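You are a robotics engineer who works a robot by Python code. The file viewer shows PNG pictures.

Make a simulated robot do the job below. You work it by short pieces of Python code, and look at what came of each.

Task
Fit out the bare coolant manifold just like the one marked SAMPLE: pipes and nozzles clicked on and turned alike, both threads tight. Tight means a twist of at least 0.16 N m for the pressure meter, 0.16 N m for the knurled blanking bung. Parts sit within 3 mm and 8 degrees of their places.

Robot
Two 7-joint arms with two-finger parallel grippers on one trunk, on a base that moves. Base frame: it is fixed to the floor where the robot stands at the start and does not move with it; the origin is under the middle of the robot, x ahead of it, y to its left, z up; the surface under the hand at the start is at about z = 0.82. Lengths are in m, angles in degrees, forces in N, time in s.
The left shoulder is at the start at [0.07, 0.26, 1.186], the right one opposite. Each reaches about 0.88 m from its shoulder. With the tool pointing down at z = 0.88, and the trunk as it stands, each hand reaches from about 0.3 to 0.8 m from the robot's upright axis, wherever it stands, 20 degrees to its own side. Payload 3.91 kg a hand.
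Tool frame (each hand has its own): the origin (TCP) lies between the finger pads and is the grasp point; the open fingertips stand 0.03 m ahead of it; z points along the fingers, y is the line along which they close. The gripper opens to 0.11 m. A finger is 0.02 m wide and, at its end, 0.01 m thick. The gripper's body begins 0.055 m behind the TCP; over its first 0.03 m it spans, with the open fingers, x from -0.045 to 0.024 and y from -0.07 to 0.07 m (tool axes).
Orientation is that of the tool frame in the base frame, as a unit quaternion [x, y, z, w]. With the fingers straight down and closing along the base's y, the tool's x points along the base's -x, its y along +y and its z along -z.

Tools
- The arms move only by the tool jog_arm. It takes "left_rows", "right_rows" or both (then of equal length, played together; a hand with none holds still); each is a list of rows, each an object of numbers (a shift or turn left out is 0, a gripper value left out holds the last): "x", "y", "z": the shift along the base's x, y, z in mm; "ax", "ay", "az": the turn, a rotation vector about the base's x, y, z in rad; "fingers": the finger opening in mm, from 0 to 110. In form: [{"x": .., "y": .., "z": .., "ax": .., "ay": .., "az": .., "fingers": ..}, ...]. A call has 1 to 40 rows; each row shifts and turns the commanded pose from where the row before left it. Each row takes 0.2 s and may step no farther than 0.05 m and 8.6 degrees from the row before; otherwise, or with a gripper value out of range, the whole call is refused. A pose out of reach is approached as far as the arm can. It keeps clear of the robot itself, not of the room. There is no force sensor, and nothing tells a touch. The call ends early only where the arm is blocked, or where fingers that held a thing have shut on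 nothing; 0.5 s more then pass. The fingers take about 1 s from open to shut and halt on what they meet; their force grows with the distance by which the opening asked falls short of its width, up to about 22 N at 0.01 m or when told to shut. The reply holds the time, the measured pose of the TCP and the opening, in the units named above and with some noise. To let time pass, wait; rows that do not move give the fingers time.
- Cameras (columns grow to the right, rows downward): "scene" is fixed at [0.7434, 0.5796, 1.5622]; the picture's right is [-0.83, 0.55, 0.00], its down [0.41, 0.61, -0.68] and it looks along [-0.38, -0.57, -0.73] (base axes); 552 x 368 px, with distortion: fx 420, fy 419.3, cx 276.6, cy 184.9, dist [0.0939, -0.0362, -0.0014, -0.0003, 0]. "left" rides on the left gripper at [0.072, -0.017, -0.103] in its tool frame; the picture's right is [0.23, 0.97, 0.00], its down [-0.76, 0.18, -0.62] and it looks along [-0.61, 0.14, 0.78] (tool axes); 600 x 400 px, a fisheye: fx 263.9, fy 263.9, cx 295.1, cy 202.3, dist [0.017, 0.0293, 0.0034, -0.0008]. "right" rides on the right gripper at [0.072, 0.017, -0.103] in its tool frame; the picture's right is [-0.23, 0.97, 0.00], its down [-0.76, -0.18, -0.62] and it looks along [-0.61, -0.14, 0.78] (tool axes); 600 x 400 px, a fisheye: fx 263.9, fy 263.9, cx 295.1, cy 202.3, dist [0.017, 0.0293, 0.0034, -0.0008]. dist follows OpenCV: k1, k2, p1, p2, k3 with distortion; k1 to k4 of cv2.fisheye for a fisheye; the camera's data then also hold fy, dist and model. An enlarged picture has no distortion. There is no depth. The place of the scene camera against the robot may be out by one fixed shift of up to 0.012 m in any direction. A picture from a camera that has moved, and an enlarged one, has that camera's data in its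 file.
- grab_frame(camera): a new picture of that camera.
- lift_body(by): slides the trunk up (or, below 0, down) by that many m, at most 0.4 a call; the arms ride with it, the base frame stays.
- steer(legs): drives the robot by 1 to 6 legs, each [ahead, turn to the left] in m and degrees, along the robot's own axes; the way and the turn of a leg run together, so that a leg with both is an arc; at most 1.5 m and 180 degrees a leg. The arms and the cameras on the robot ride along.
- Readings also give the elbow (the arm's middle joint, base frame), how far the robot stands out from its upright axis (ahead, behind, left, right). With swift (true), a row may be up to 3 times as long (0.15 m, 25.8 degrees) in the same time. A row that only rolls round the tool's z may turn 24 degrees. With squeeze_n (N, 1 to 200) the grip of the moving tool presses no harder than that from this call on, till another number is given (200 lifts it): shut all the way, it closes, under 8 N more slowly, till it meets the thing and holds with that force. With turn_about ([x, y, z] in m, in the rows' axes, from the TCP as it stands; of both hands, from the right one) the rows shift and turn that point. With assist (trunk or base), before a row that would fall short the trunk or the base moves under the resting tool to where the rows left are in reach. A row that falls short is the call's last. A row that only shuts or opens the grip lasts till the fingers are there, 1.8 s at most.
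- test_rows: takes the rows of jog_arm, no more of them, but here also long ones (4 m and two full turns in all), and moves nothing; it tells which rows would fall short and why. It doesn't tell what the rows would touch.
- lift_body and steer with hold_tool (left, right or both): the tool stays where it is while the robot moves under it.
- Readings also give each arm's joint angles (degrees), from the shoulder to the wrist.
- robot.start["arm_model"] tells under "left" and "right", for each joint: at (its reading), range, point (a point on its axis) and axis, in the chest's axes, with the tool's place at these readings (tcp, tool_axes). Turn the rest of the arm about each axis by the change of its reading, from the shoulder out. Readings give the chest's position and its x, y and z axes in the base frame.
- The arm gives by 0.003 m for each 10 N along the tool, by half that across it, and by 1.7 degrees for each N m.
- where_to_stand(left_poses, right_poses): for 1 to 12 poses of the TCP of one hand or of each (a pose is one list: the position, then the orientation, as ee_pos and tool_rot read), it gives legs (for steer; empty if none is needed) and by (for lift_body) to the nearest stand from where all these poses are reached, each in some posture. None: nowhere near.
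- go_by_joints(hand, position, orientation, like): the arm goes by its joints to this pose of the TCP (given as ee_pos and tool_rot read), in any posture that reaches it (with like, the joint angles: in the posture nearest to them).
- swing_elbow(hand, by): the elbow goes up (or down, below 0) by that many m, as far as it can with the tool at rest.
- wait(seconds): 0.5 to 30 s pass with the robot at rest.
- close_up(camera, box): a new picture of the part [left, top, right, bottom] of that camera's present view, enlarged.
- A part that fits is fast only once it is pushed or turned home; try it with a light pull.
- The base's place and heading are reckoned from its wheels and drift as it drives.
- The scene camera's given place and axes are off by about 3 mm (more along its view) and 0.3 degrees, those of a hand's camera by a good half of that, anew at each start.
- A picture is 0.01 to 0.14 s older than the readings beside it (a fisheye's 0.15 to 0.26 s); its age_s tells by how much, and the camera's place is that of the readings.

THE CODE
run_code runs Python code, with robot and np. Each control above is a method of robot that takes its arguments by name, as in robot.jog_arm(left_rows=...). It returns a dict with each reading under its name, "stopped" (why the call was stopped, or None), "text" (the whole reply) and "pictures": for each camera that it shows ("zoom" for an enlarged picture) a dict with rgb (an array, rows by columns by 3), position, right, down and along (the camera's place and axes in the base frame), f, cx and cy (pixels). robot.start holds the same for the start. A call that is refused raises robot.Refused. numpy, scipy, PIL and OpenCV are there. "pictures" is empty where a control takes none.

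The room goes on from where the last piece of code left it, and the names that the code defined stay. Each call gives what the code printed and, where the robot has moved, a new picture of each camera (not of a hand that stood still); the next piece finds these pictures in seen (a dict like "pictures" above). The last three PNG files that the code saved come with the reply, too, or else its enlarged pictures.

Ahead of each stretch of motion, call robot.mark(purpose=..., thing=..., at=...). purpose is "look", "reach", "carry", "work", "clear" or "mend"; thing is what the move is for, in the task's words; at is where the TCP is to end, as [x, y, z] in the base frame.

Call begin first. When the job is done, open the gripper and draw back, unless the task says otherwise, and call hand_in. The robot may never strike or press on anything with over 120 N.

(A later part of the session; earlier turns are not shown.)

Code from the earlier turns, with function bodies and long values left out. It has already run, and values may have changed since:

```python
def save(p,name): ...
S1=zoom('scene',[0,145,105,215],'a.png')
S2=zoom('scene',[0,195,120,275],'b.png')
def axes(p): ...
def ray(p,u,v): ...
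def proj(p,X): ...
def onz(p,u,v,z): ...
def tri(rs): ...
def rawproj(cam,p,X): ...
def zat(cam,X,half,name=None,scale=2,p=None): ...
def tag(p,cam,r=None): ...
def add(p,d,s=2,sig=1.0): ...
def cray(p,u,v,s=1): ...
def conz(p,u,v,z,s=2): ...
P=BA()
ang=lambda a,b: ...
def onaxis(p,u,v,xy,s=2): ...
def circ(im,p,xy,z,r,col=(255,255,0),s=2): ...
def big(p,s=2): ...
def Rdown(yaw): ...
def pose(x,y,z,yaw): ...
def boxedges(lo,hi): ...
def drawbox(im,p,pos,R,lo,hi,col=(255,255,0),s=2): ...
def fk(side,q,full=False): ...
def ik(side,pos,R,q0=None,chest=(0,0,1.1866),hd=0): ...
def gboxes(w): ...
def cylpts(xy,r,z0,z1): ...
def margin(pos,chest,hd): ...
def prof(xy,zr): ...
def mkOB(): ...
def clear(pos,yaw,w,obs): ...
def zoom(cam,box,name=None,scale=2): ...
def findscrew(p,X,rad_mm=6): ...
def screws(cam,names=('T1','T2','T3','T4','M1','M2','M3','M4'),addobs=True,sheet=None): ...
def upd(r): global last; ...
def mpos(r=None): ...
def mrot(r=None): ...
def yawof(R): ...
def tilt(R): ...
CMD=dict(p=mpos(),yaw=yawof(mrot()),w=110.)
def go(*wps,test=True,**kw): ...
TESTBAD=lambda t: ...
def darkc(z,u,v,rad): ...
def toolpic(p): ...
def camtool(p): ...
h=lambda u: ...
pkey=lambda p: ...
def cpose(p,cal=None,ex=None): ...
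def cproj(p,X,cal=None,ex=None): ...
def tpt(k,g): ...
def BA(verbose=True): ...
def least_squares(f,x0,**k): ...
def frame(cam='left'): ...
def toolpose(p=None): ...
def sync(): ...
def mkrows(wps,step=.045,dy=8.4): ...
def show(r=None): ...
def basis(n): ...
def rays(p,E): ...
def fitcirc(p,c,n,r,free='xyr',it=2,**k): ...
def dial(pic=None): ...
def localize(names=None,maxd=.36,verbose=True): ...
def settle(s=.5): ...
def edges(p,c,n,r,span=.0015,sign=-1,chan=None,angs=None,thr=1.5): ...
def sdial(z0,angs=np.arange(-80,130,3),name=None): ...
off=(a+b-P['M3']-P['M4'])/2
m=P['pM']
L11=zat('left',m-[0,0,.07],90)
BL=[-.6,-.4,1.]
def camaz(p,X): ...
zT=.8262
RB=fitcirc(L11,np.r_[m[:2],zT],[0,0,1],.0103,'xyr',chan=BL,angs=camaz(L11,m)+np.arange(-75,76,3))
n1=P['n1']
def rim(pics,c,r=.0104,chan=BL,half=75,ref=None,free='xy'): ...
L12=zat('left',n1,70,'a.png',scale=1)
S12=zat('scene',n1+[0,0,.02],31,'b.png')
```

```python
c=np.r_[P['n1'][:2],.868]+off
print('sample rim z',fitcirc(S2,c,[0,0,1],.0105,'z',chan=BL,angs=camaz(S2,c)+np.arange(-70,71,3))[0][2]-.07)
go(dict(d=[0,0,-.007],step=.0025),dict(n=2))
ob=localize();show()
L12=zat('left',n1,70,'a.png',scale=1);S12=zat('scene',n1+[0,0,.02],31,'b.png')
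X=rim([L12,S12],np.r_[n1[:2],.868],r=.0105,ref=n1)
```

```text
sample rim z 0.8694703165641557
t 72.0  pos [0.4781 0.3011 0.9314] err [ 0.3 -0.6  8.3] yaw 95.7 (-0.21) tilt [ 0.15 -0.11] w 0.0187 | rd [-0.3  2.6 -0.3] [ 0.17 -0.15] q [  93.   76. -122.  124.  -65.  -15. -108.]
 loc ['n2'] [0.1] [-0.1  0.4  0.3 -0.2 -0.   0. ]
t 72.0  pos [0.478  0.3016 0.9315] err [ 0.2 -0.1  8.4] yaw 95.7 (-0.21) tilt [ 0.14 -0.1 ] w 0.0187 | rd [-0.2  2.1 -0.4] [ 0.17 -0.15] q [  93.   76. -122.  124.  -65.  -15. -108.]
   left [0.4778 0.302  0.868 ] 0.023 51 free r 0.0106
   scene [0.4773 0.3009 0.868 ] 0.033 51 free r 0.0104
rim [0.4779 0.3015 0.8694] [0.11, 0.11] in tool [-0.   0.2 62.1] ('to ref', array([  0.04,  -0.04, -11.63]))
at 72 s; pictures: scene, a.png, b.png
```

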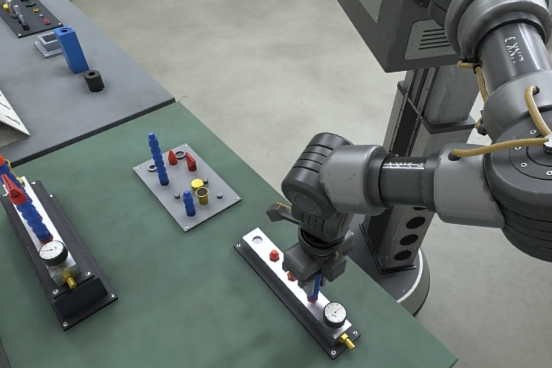

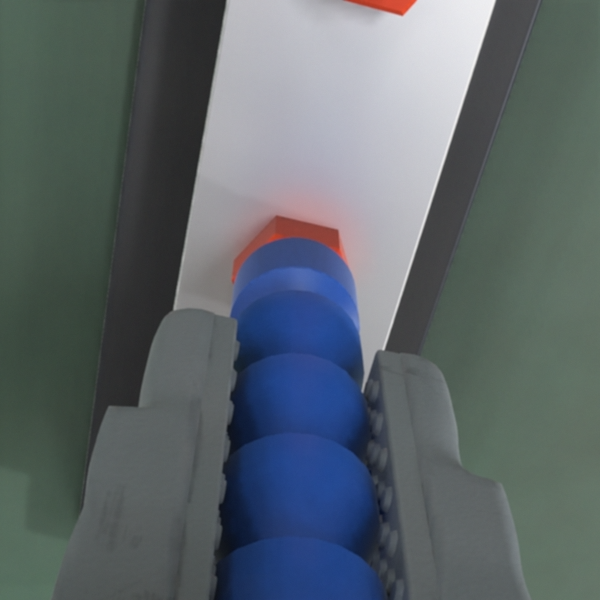

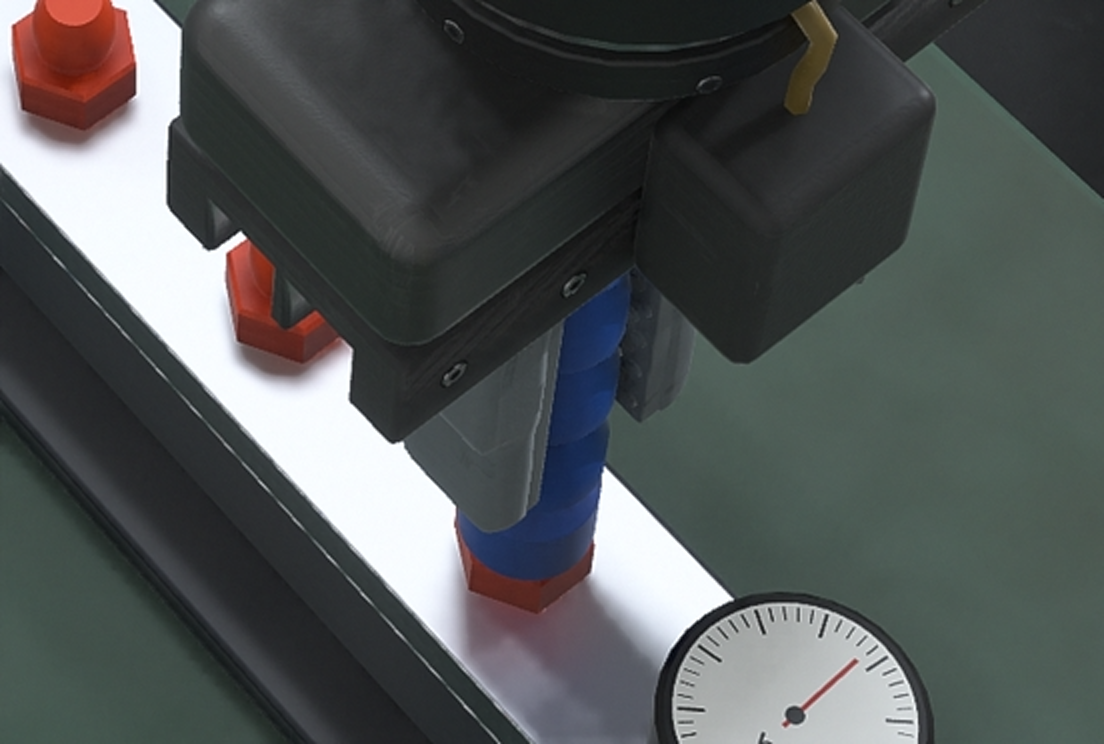

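```python
go(dict(d=[0,0,.0104],step=.004),dict(n=2))
ob=localize();show()
L12=zat('left',n1,70,'a.png',scale=1);S12=zat('scene',n1+[0,0,.02],31)
X=rim([L12,S12],np.r_[n1[:2],.8695],r=.0105,ref=n1)
```

```text
t 73.1  pos [0.4782 0.3012 0.9313] err [ 0.4 -0.5 -2.2] yaw 95.7 (-0.17) tilt [ 0.02 -0.21] w 0.0187 | rd [-0.3  2.6 -0.2] [ 0.09 -0.24] q [  93.   76. -121.  125.  -66.  -15. -107.]
 loc ['n2'] [0.1] [-0.   0.4  0.3 -0.2 -0.   0. ]
t 73.1  pos [0.4781 0.3017 0.9314] err [ 0.3  0.  -2.1] yaw 95.7 (-0.17) tilt [ 0.02 -0.2 ] w 0.0187 | rd [-0.2  2.1 -0.3] [ 0.09 -0.24] q [  93.   76. -121.  125.  -66.  -15. -107.]
   left [0.4779 0.3015 0.8695] 0.017 51 free r 0.0105
   scene [0.4778 0.3015 0.8695] 0.029 51 free r 0.0105
rim [0.4779 0.3015 0.8695] [0.06, 0.06] in tool [-0.   0.2 61.9] ('to ref', array([  0.02,   0.  , -11.53]))
at 73 s; pictures: scene, a.png
```

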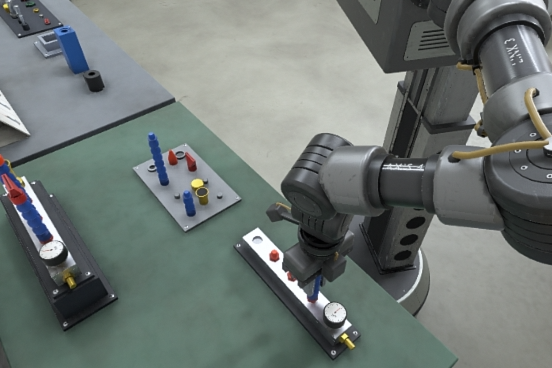

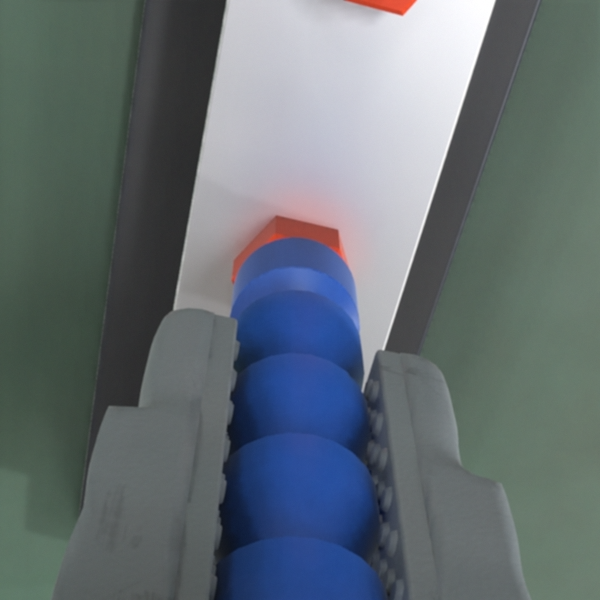

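```python
P['flat']=(P['f1']+P['f2']+P['f3']+P['f4'])/4;f=P['flat'];print(f,ang(P['f1'],P['f2']),ang(P['f4'],P['f3']),ang(P['hB'],P['hG']))
robot.mark(purpose='clear',thing='middle-length pipe',at=[.482,.255,.955])
go(dict(d=[0,0,-.002]),dict(w=38),dict(d=[0,0,.018],step=.018),dict(p=[.482,.255,.955],step=.025))
robot.mark(purpose='reach',thing='flat red nozzle',at=[float(f[0]),float(f[1]),0.86])
go(dict(p=[.492,-.125,.935],yaw=95.2),dict(p=[f[0]-.002,f[1],.92],step=.02),dict(p=[f[0],f[1],.895],step=.015),dict(n=2))
ob=localize();show()
L13=zat('left',f,80,'a.png')
S13=zat('scene',np.r_[n1[:2],.94],40,'b.png')
```

```text
[ 0.5017 -0.1536  0.8692] 94.85639004916668 95.51516611330388 95.22700770486263
t 75.0  pos [0.4801 0.2537 0.9547] err [-1.9 -1.3 -0.3] yaw 95.7 (-0.11) tilt [ 0.02 -0.03] w 0.0377 | rd [ 0.7  0.3 -0.5] [ 0.01 -0.16] q [  95.   69. -118.  128.  -70.  -13.  -96.]
t 78.0  pos [ 0.5005 -0.1535  0.8984] err [-1.1  0.1  3.4] yaw 95.2 (-0.13) tilt [-0.14 -0.05] w 0.0377 | rd [ 1.8  0.8 -1.1] [-0.07 -0.25] q [  84.    3. -113.   79.  -66.   -1.  -76.]
 loc [] [] [0. 0. 0. 0. 0. 0.]
t 78.0  pos [ 0.5005 -0.1535  0.8984] err [-1.1  0.1  3.4] yaw 95.2 (-0.13) tilt [-0.14 -0.05] w 0.0377 | rd [ 1.8  0.8 -1.1] [-0.07 -0.25] q [  84.    3. -113.   79.  -66.   -1.  -76.]
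at 78 s; pictures: scene, left, a.png, b.png
```

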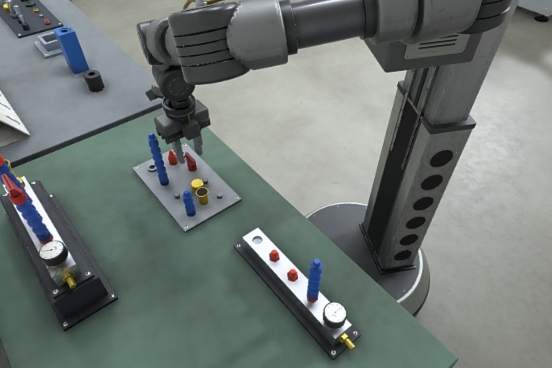

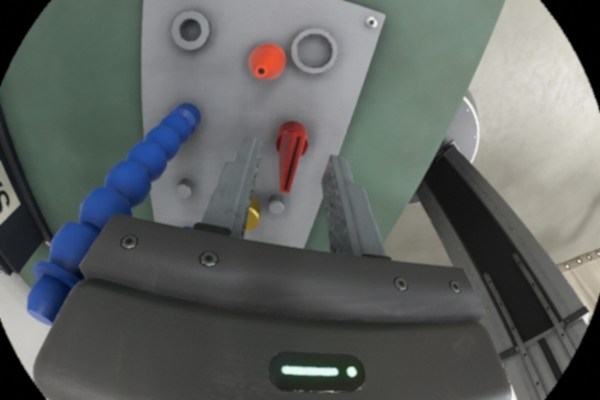

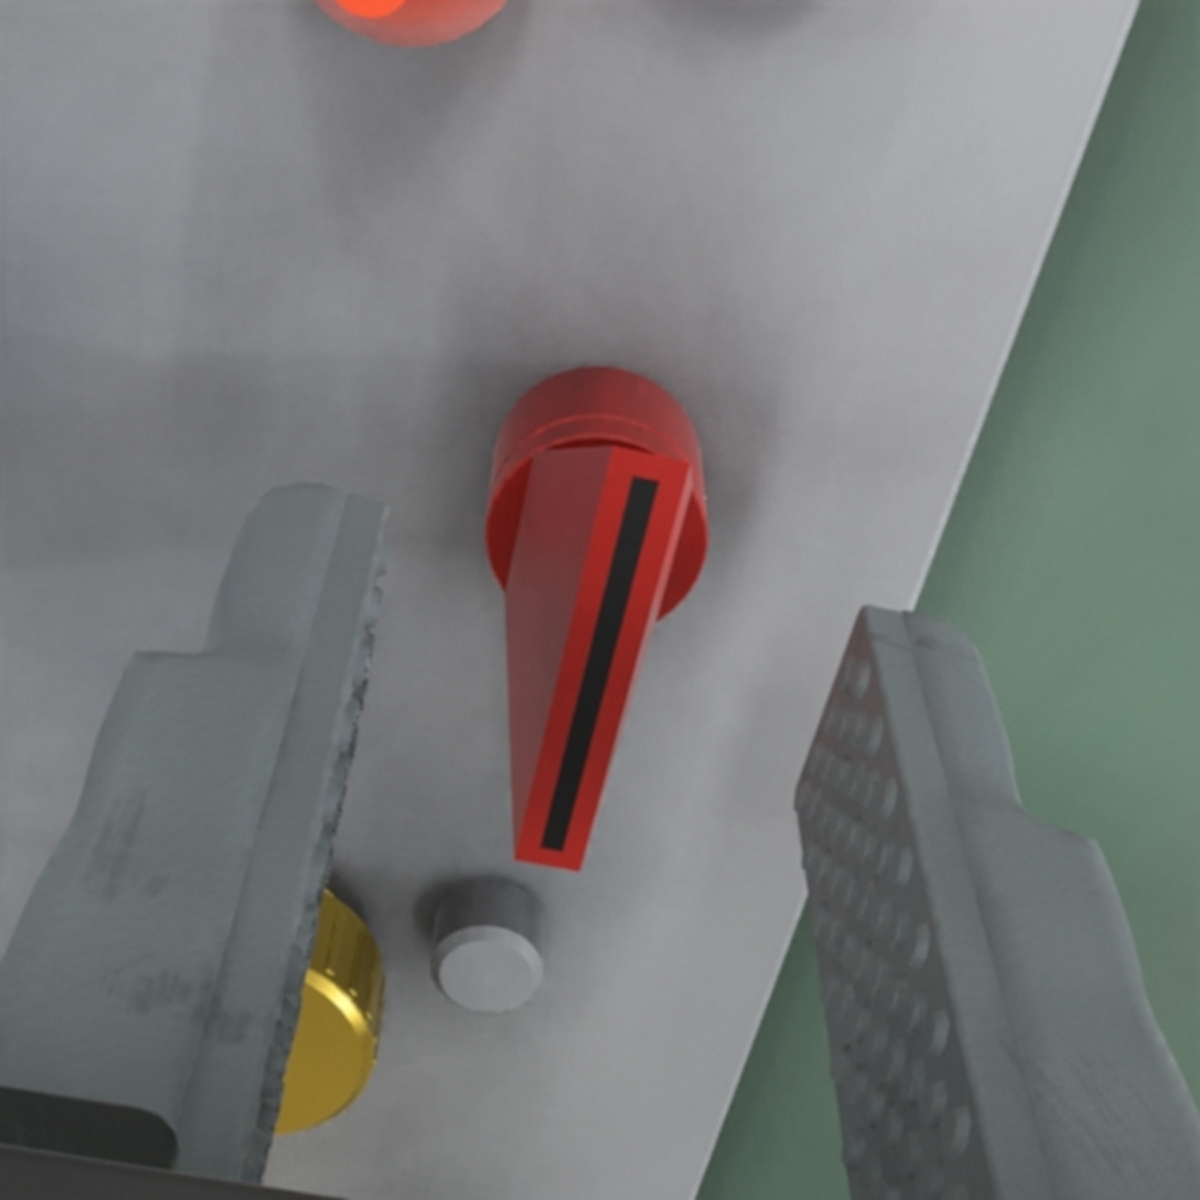

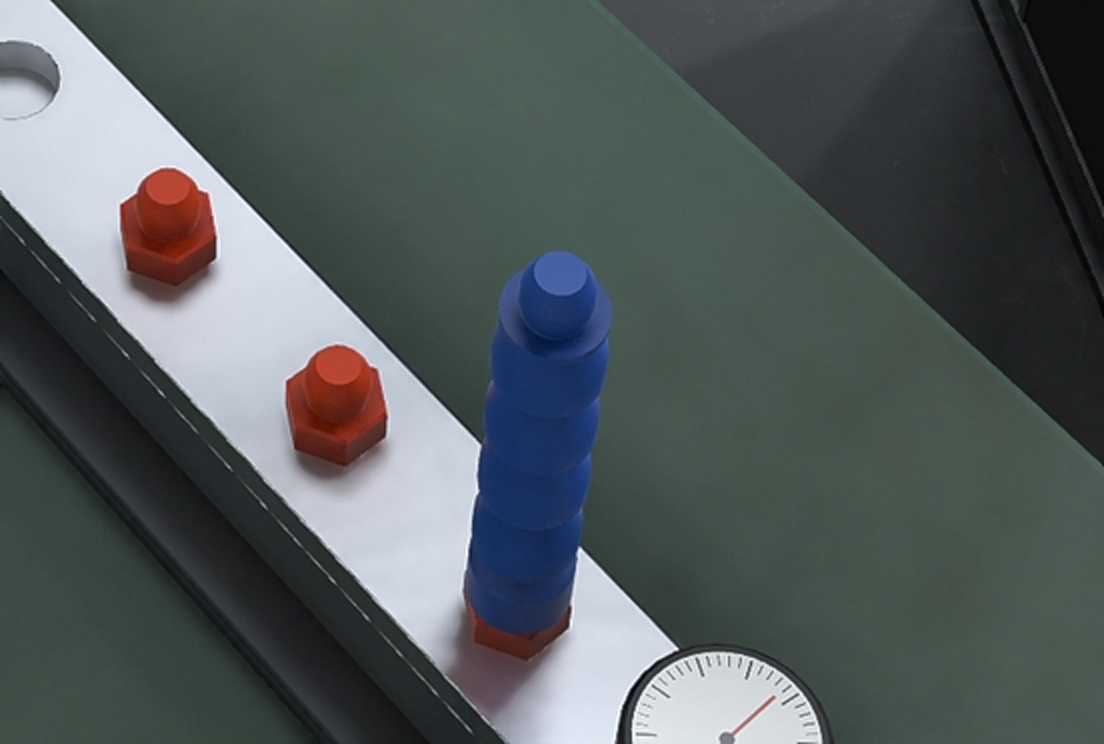

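```python
add(L13,dict(f1=(692,462),f4=(612,446),f2=(580,871),f3=(515,859),peg1=(488,974)))
BA(False);P['flat']=(P['f1']+P['f2']+P['f3']+P['f4'])/4;f=P['flat'];n1=P['n1']
print(f,ang(P['f1'],P['f2']),ang(P['f4'],P['f3']),'pipe top',onaxis(S13,560,273,n1));show()
sync()
go(dict(p=[f[0],f[1],.868],step=.016,w=32),dict(p=[f[0],f[1],.8605]),dict(n=1))
L14=zat('left',f-[0,0,.02],70,'a.png')
RE=[1.,-.5,-.5]
X=rim([L14],np.r_[f[:2],zT],r=.0105,chan=RE,half=60,ref=f)
```

```text
rms 0.59 3.1
[ 0.5015 -0.1534  0.8695] 94.95437139612054 95.50996056111194 pipe top (np.float64(0.9814), 0.02)
t 78.0  pos [ 0.5012 -0.1547  0.8974] err [-0.4 -1.   2.4] yaw 95.2 (-0.13) tilt [-0.12 -0.08] w 0.0377 | rd [ 1.1  2.  -0.1] [-0.07 -0.25] q [  84.    3. -113.   79.  -66.   -1.  -76.]
t 79.0  pos [ 0.5013 -0.1529  0.8602] err [-0.2  0.5 -0.3] yaw 95.1 (-0.04) tilt [-0.25  0.  ] w 0.0315 | rd [ 0.4 -0.3  0.6] [-0.07 -0.25] q [  81.    2. -115.   74.  -63.   -2.  -79.]
   left [ 0.501  -0.1521  0.8262] 0.014 41 free r 0.0106
rim [ 0.501  -0.1521  0.8262] 0 in tool [-0.9  0.1 34. ] ('to ref', array([ -0.51,   1.33, -43.28]))
at 79 s; pictures: scene, left, a.png
```

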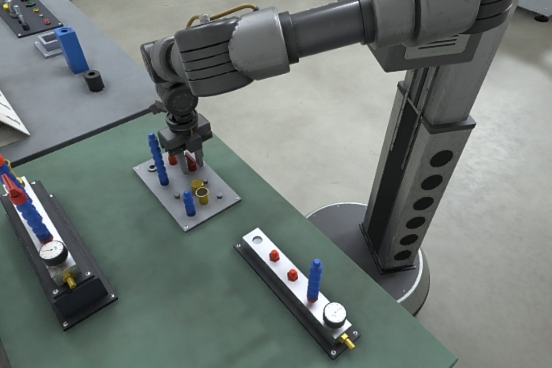

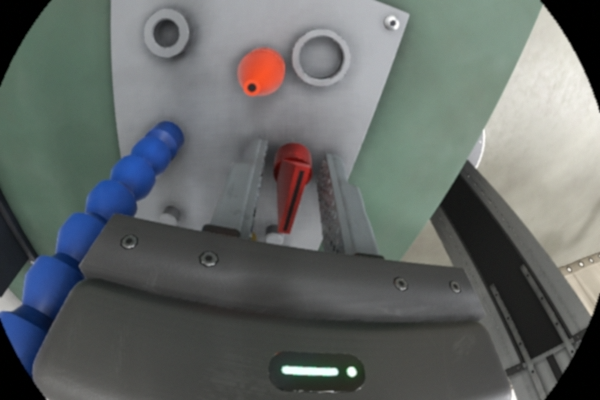

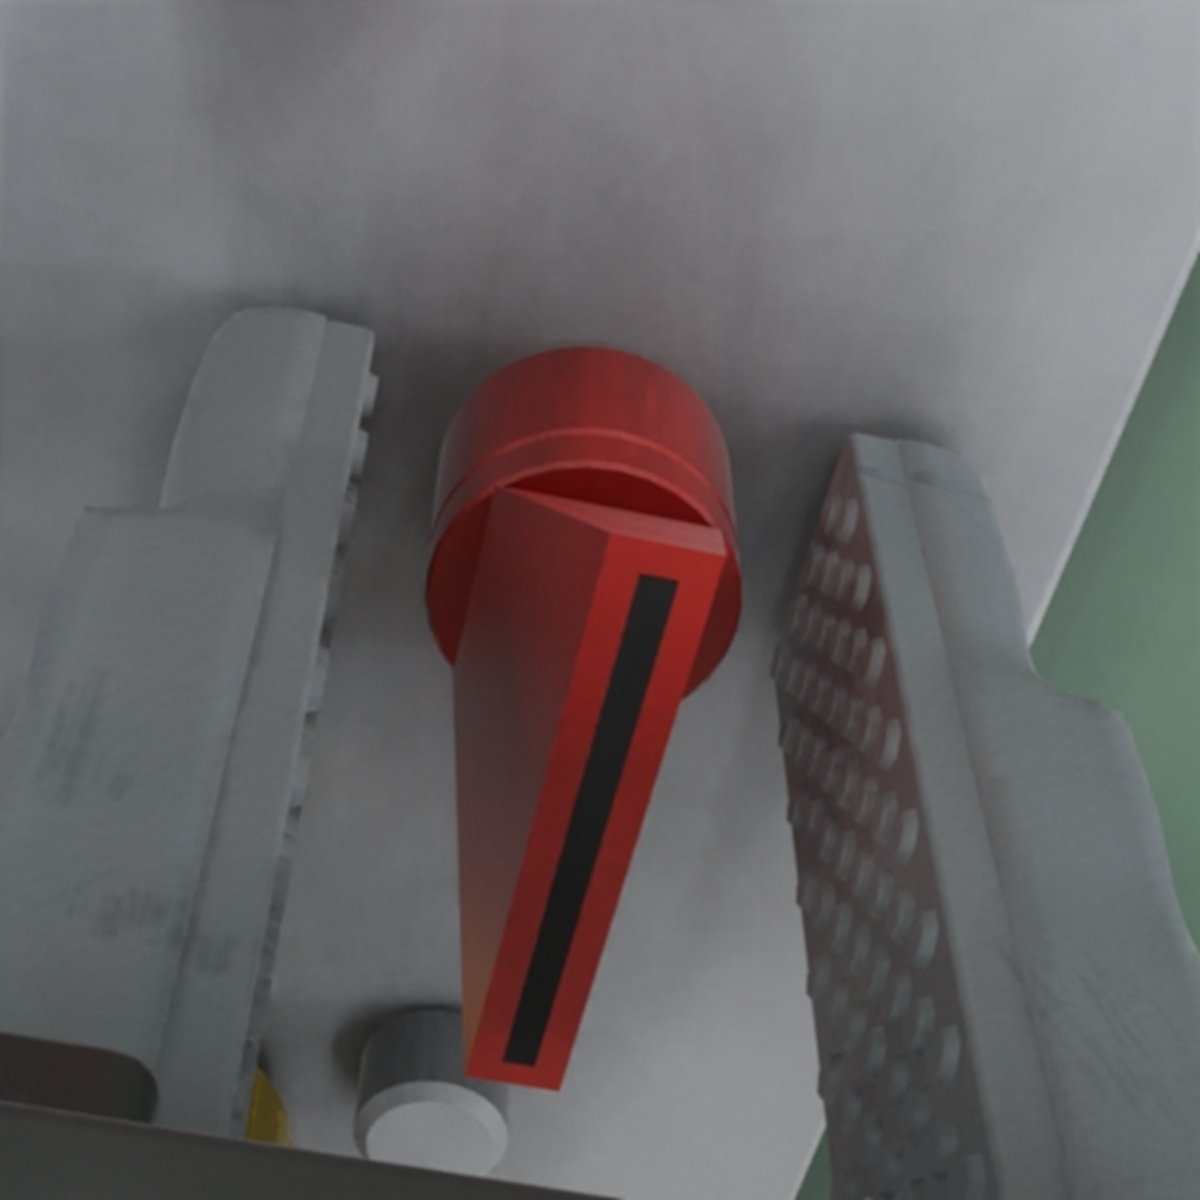

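```python
go(dict(w=0))
t1=np.r_[n1[:2],.9814]
robot.mark(purpose='carry',thing='flat red nozzle',at=[float(n1[0]),float(n1[1]),1.02])
go(dict(d=[0,0,.02],step=.01),dict(d=[-.006,.004,.05],step=.025),dict(p=[.488,-.08,.965],step=.04),dict(p=[n1[0]+.003,n1[1]-.05,1.034],yaw=95.2),dict(p=[n1[0]+.001,n1[1],1.032],step=.025),dict(p=[n1[0]+.001,n1[1],1.020],step=.006),dict(n=2))
ob=localize();show()
L15=zat('left',t1+[0,0,.01],70,'a.png');S15=zat('scene',t1+[0,0,.01],31,'b.png')
X=rim([L15,S15],toolpose()[0]-[0,0,.033],r=.0105,chan=RE,half=60,ref=t1)
```

```text
t 79.8  pos [ 0.5003 -0.1534  0.8613] err [-1.2 -0.   0.8] yaw 95.1 (0.02) tilt [-0.11 -0.03] w 0.0202 | rd [0.4 1.6 1.3] [-0.08 -0.08] q [  81.    2. -115.   74.  -63.   -2.  -79.]
t 84.6  pos [0.4788 0.3019 1.0194] err [-0.   0.4 -0.6] yaw 95.2 (-0.16) tilt [-0.07 -0.07] w 0.0202 | rd [-0.2  1.9  0.6] [-0.07 -0.25] q [ 111.   79. -120.  132.  -80.   -3. -101.]
 loc ['n2'] [0.3] [ 0.   0.9  0.6 -0.6 -0.   0. ]
t 84.6  pos [0.4784 0.303  1.0196] err [-0.4  1.5 -0.4] yaw 95.2 (-0.16) tilt [-0.08 -0.04] w 0.0202 | rd [0.2 0.8 0.4] [-0.07 -0.25] q [ 111.   79. -120.  132.  -80.   -3. -101.]
   left [0.4782 0.304  0.9866] 0.02 41 free r 0.0104
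   scene [0.4785 0.3038 0.9866] 0.033 21 free r 0.0098
rim [0.4784 0.3039 0.9867] [0.17, 0.17] in tool [-0.9 -0.1 32.9] ('to ref', array([0.54, 2.37, 5.32]))
at 85 s; pictures: scene, left, a.png, b.png
```

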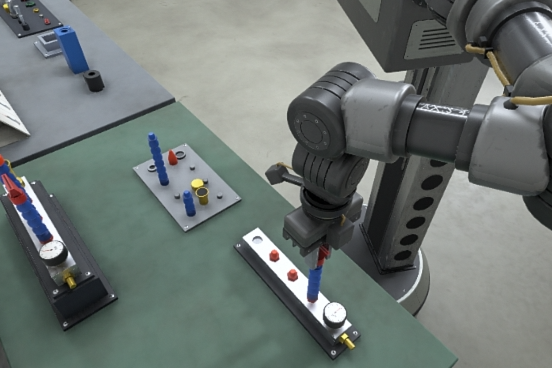

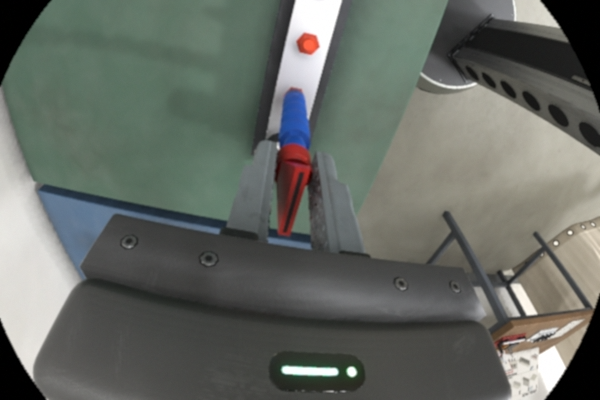

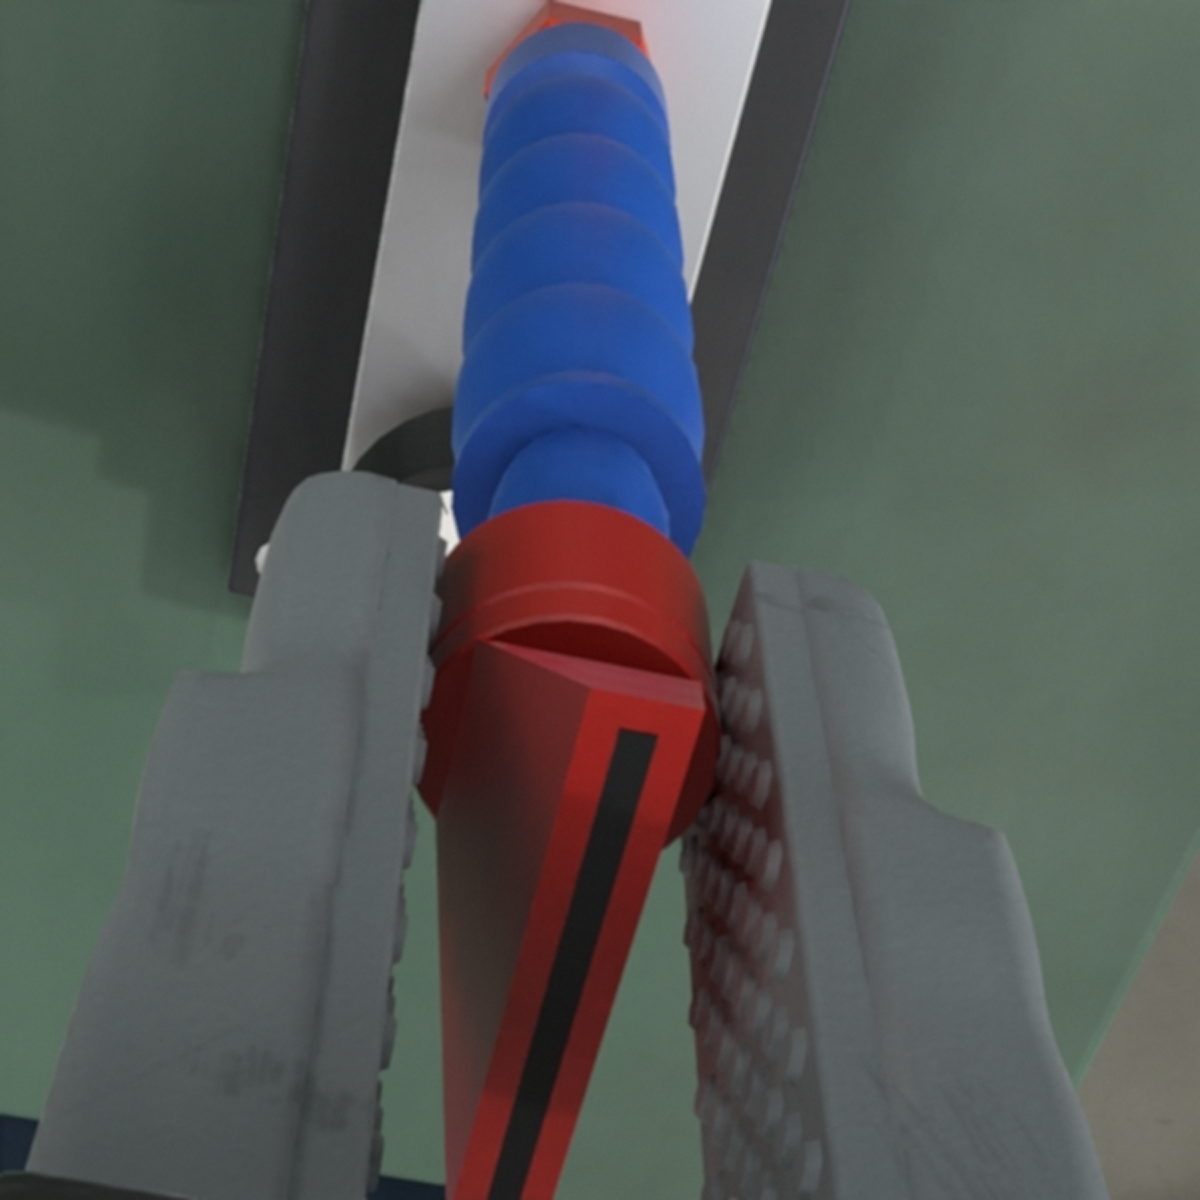

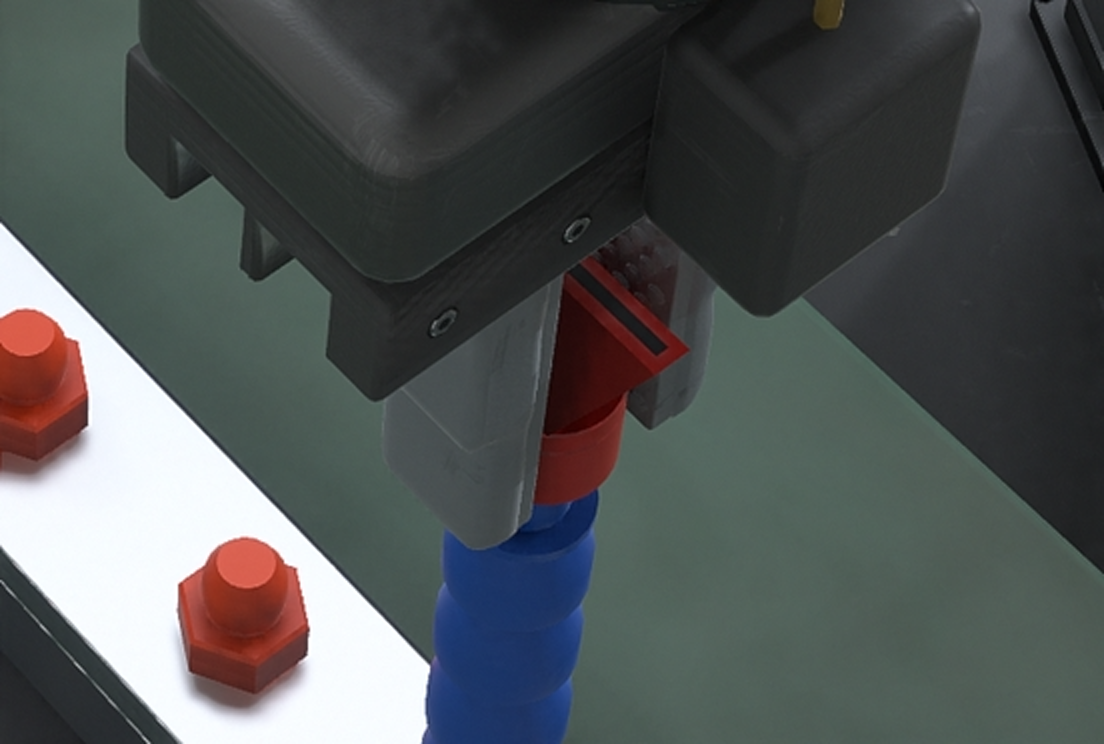

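```python
sync()
robot.mark(purpose='work',thing='flat red nozzle',at=[float(n1[0]),float(n1[1]),1.002])
go(dict(d=[-.0005,-.0021,-.002]),dict(d=[0,0,-.0155],step=.004),dict(n=2))
ob=localize();show()
L15=zat('left',t1,70,'a.png',scale=1);S15=zat('scene',t1+[0,0,.01],31,'b.png')
X=rim([L15,S15],toolpose()[0]-[0,0,.033],r=.0105,chan=RE,half=60,ref=t1)
c=np.r_[P['n1'][:2],.97]+off
print('sample rim z',fitcirc(S1,c,[0,0,1],.0105,'z',chan=RE,angs=camaz(S1,c)+np.arange(-60,61,3))[0][2]-.07)
```

```text
t 86.0  pos [0.4784 0.2999 1.0063] err [ 0.5 -1.   4.2] yaw 95.0 (0.02) tilt [0.   0.22] w 0.0202 | rd [-0.9  1.5  0.4] [-0.01  0.16] q [ 108.   78. -121.  131.  -78.   -6. -102.]
 loc ['n2'] [0.1] [ 0.2  0.4  0.2 -0.2  0.1  0.1]
t 86.0  pos [0.4781 0.3003 1.0063] err [ 0.2 -0.6  4.3] yaw 95.0 (0.02) tilt [-0.01  0.23] w 0.0202 | rd [-0.6  1.1  0.4] [-0.01  0.16] q [ 108.   78. -121.  131.  -78.   -6. -102.]
   left [0.4779 0.3015 0.9733] 0.014 41 free r 0.0105
   scene [0.4777 0.3011 0.9733] 0.024 21 free r 0.0106
rim [0.4779 0.3013 0.9738] [0.07, 0.07] in tool [-0.9  0.1 32.6] ('to ref', array([ 0.08, -0.24, -7.65]))
sample rim z 0.9696854380536564
at 86 s; pictures: scene, left, a.png, b.png
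```

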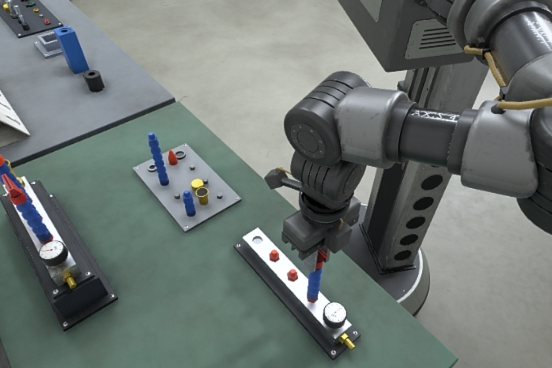

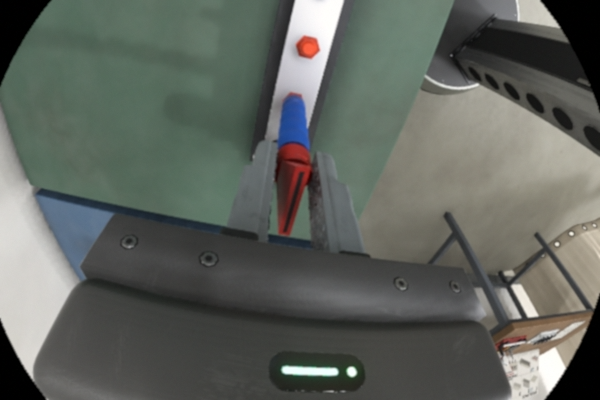

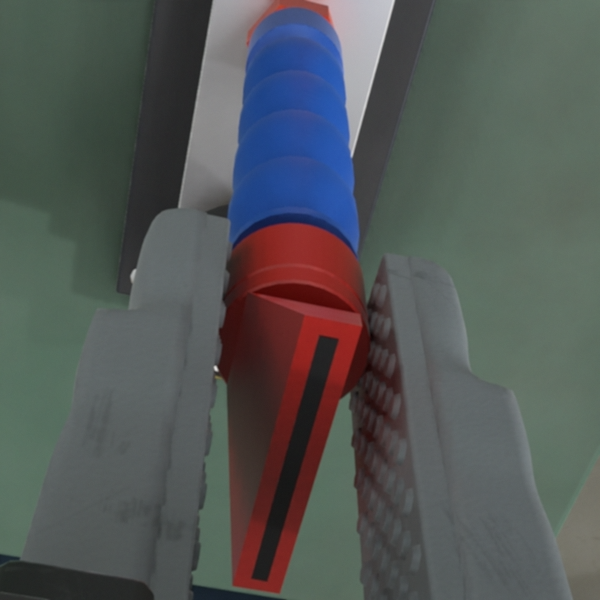

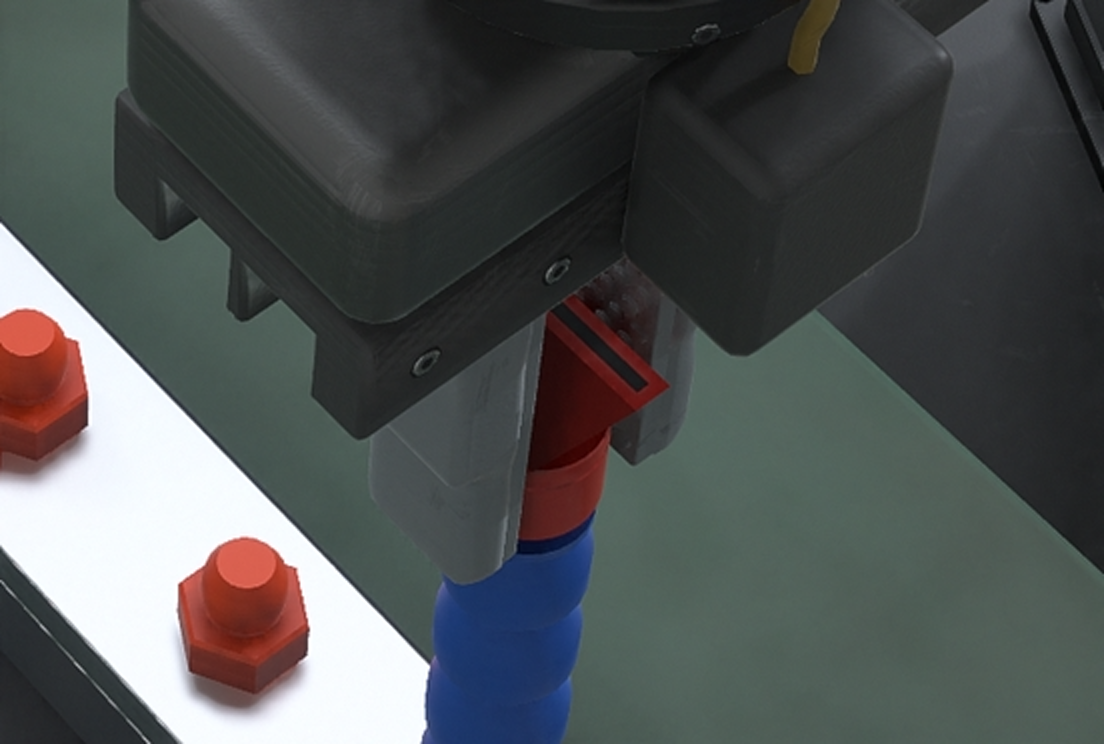

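```python
go(dict(d=[0,.0004,-.005],step=.0025),dict(n=2))
ob=localize();show()
L15=zat('left',t1,70,'a.png',scale=1);S15=zat('scene',t1+[0,0,.01],31,'b.png')
X=rim([L15,S15],toolpose()[0]-[0,0,.033],r=.0105,chan=RE,half=60,ref=t1)
```

```text
t 87.1  pos [0.4792 0.3001 1.0041] err [ 1.3 -1.3  7. ] yaw 95.0 (-0.06) tilt [-0.05  0.21] w 0.0202 | rd [-1.8  0.9 -2.2] [-0.08  0.08] q [ 108.   78. -121.  131.  -77.   -6. -102.]
 loc [] [] [0. 0. 0. 0. 0. 0.]
t 87.1  pos [0.4792 0.3001 1.0041] err [ 1.3 -1.3  7. ] yaw 95.0 (-0.06) tilt [-0.05  0.21] w 0.0202 | rd [-1.8  0.9 -2.2] [-0.08  0.08] q [ 108.   78. -121.  131.  -77.   -6. -102.]
   left [0.4789 0.3016 0.9711] 0.009 41 free r 0.0104
   scene [0.4782 0.3018 0.9711] 0.031 22 free r 0.0101
rim [0.4786 0.3017 0.9711] [0.38, 0.38] in tool [-1.6  0.5 33. ] ('to ref', array([  0.74,   0.2 , -10.3 ]))
at 87 s; pictures: scene, left, a.png, b.png
```

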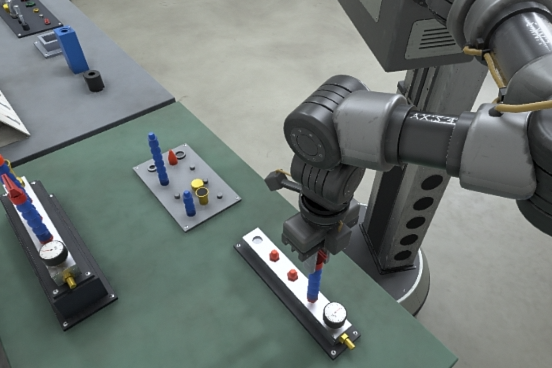

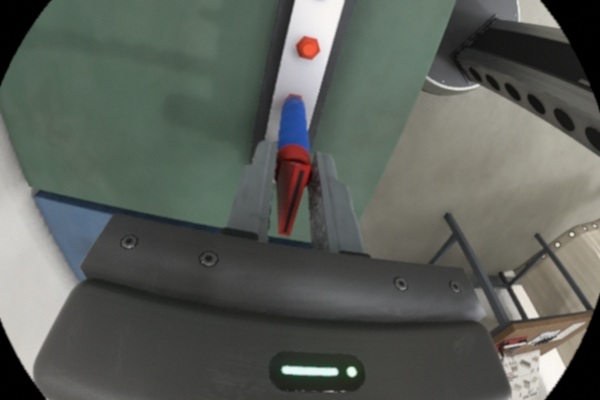

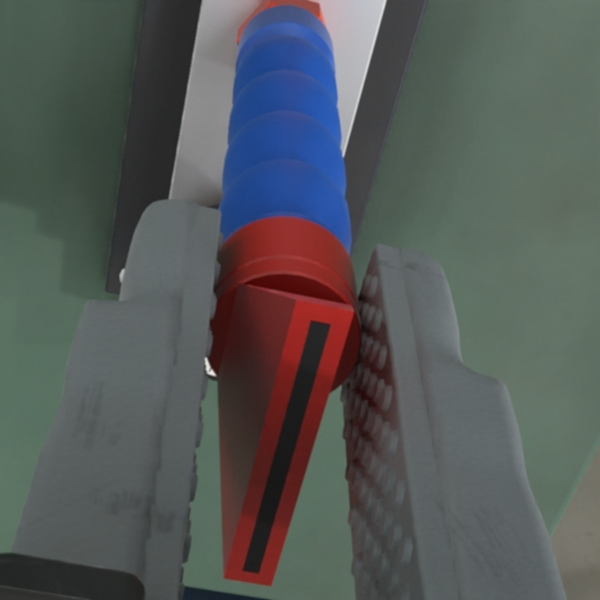

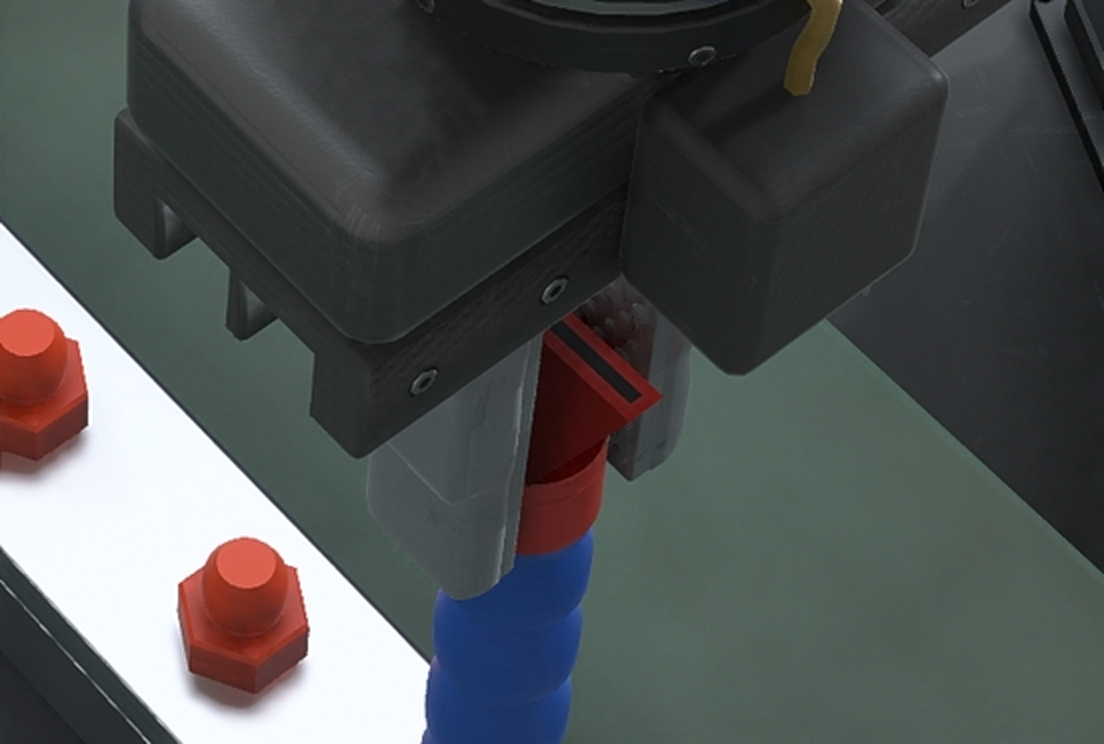

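```python
def zrim(S,xy,z,chan,angs=np.arange(-60,61,3),r=.0105):
    c=np.r_[xy[:2],z];x,e,n=fitcirc(S,c,[0,0,1],r,'z',chan=chan,angs=camaz(S,c)+angs,span=.003,it=3,thr=4);print('scene rim z %.4f'%x[2],e,n);return x[2]
zrim(S15,n1,.97,RE)
go(dict(d=[0,0,.0074],step=.004),dict(n=2))
ob=localize();show()
S15=zat('scene',t1+[0,0,.01],31,'b.png');zrim(S15,n1,.97,RE)
```

```text
scene rim z 0.9705 0.033 22
t 88.0  pos [0.4783 0.3003 1.0037] err [ 0.4 -1.  -0.7] yaw 95.0 (0.04) tilt [-0.15 -0.02] w 0.0202 | rd [-0.8  1.  -1.8] [-0.24 -0.09] q [ 108.   78. -121.  131.  -78.   -6. -102.]
 loc ['n2'] [0.] [ 0. -0. -0.  0.  0.  0.]
t 88.0  pos [0.4783 0.3002 1.0037] err [ 0.4 -1.1 -0.7] yaw 95.0 (0.04) tilt [-0.15 -0.02] w 0.0202 | rd [-0.8  1.1 -1.8] [-0.24 -0.09] q [ 108.   78. -121.  131.  -78.   -6. -102.]
scene rim z 0.9702 0.044 22
at 88 s; pictures: scene, b.png
```

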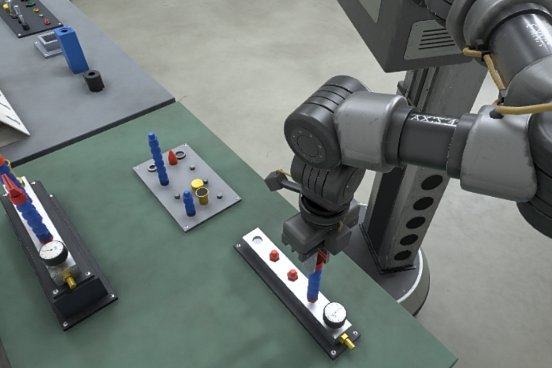

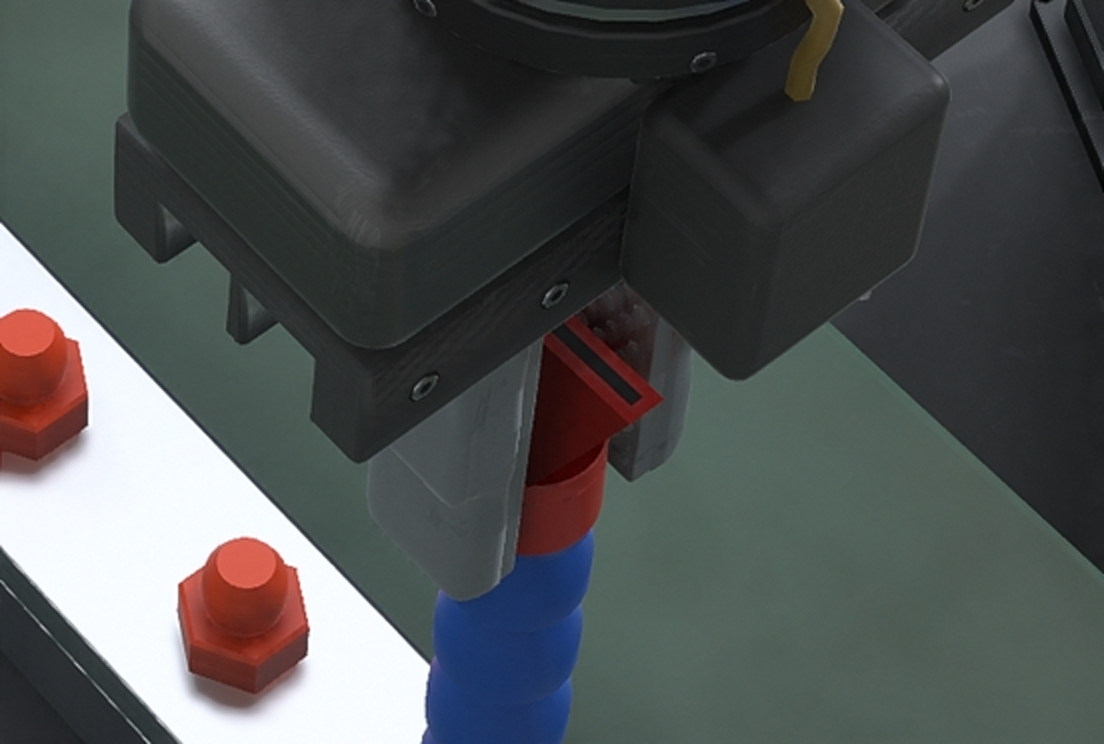

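```python
go(dict(d=[0,0,.001]),dict(n=1))
S15=zat('scene',t1+[0,0,.01],31,'b.png',scale=1);zrim(S15,n1,.97,RE)
OB=mkOB();b=P['bung'];print(b)
left={k:v for k,v in OB.items() if k not in('gauge','pM','flat','bung')}
print([(y,)+clear(np.r_[b[:2],.8665],y,.042,left) for y in range(30,75,5)])
```

```text
t 88.5  pos [0.4769 0.3001 1.0028] err [-1.  -1.3 -2.7] yaw 95.0 (0.09) tilt [-0.38 -0.14] w 0.0202 | rd [ 0.7  1.3 -0.8] [-0.4 -0.1] q [ 108.   78. -121.  131.  -77.   -6. -102.]
scene rim z 0.9701 0.032 22
[ 0.5203 -0.0835  0.8494]
[(30, 'flare', 2), (35, 'flare', 5), (40, 'flare', 7), (45, 'flare', 9), (50, 'peg1', 9), (55, 'peg1', 7), (60, 'peg1', 5), (65, 'peg1', 3), (70, 'peg1', 1)]
at 89 s; pictures: scene, b.png
```

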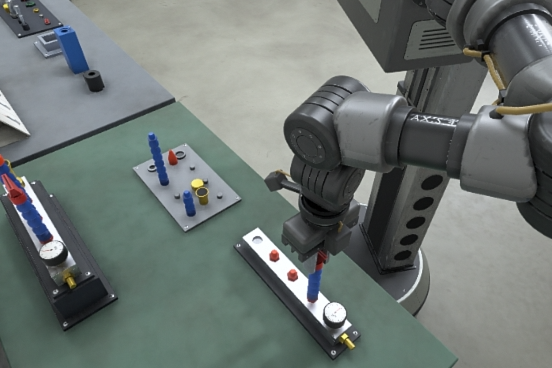

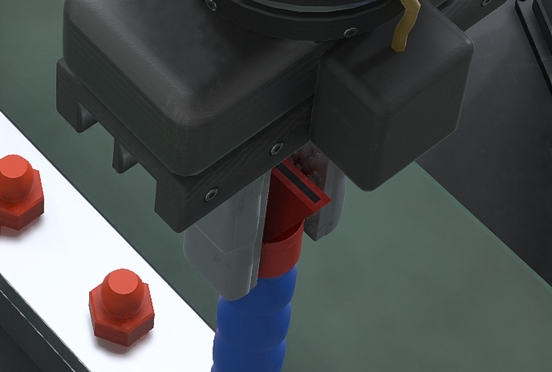

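```python
def inst(k,top,r=.0107): return cylpts(P[k],r,.86,top)
WO={k:v for k,v in OB.items() if k not in('gauge','pM','flat')}
WO['gaugeM']=inst('hG',.893,.0205);WO['n1']=np.r_[inst('n1',.99),cylpts(P['n1']+[0,.015,0],.006,.99,1.013),cylpts(P['n1']-[0,.015,0],.006,.99,1.013)]
WO['n2']=inst('n2',.881,.008);WO['n3']=np.r_[inst('n3',.881,.007),inst('n3',.868,.012)]
def pathclear(wps,skip=()):
    p=CMD['p'].copy();y=CMD['yaw'];w=CMD['w'];out=[]
    for wp in wps:
        q=np.array(wp.get('p',p),float)+wp.get('d',0);y2=wp.get('yaw',y);w=wp.get('w',w)
        n=max(2,int(np.linalg.norm(q-p)/.008),int(abs(y2-y)/4))
        out.append(min((clear(p+(q-p)*t,y+(y2-y)*t,max(w,20)/1000,{k:v for k,v in WO.items() if k not in skip}) for t in np.linspace(0,1,n)),key=lambda a:a[1]));p,y=q,y2
    print(out);return min(o[1] for o in out)
w1=[dict(d=[0,0,-.0025]),dict(w=44),dict(p=[.483,.245,1.008],step=.03)]
w2=[dict(p=[b[0]-.006,b[1]+.02,.925],yaw=220),dict(p=[b[0],b[1],.90],yaw=228,step=.02),dict(p=[b[0],b[1],.89]),dict(n=2)]
assert pathclear(w1[1:]+w2)>=5
robot.mark(purpose='clear',thing='flat red nozzle',at=[.483,.245,1.008]);go(*w1)
robot.mark(purpose='reach',thing='knurled blanking bung',at=[float(b[0]),float(b[1]),.8665]);go(*w2)
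ob=localize();show()
L16=zat('left',b,70,'a.png');S16=zat('scene',t1,36,'b.png')
```

```text
[('n1', 12), ('n1', 12), ('n1', 31), ('flare', 14), ('flare', 11), ('flare', 11)]
t 90.2  pos [0.4825 0.2425 1.0072] err [-0.5 -2.5 -0.8] yaw 95.0 (0.02) tilt [ 0.03 -0.2 ] w 0.044 | rd [-0.6  1.2  0.5] [ 0.18 -0.32] q [ 107.   68. -122.  133.  -74.   -6.  -90.]
t 94.3  pos [ 0.5192 -0.084   0.8911] err [-1.1 -0.5  1.1] yaw 228.0 (-0.05) tilt [-0.07  0.06] w 0.044 | rd [0.2 0.6 0.2] [0.06 0.15] q [  83.   14. -110.   87.  -68.   -6.   54.]
 loc ['T2', 'T4'] [0.2 0.5] [ 1.3 -1.1  0.2  0.4  0.7 -0.3]
t 94.3  pos [ 0.5208 -0.084   0.8902] err [ 0.5 -0.5  0.2] yaw 228.0 (-0.01) tilt [-0.04  0.08] w 0.044 | rd [-1.4  0.6  1.1] [0.06 0.15] q [  83.   14. -110.   87.  -68.   -6.   54.]
at 94 s; pictures: scene, left, a.png, b.png
```

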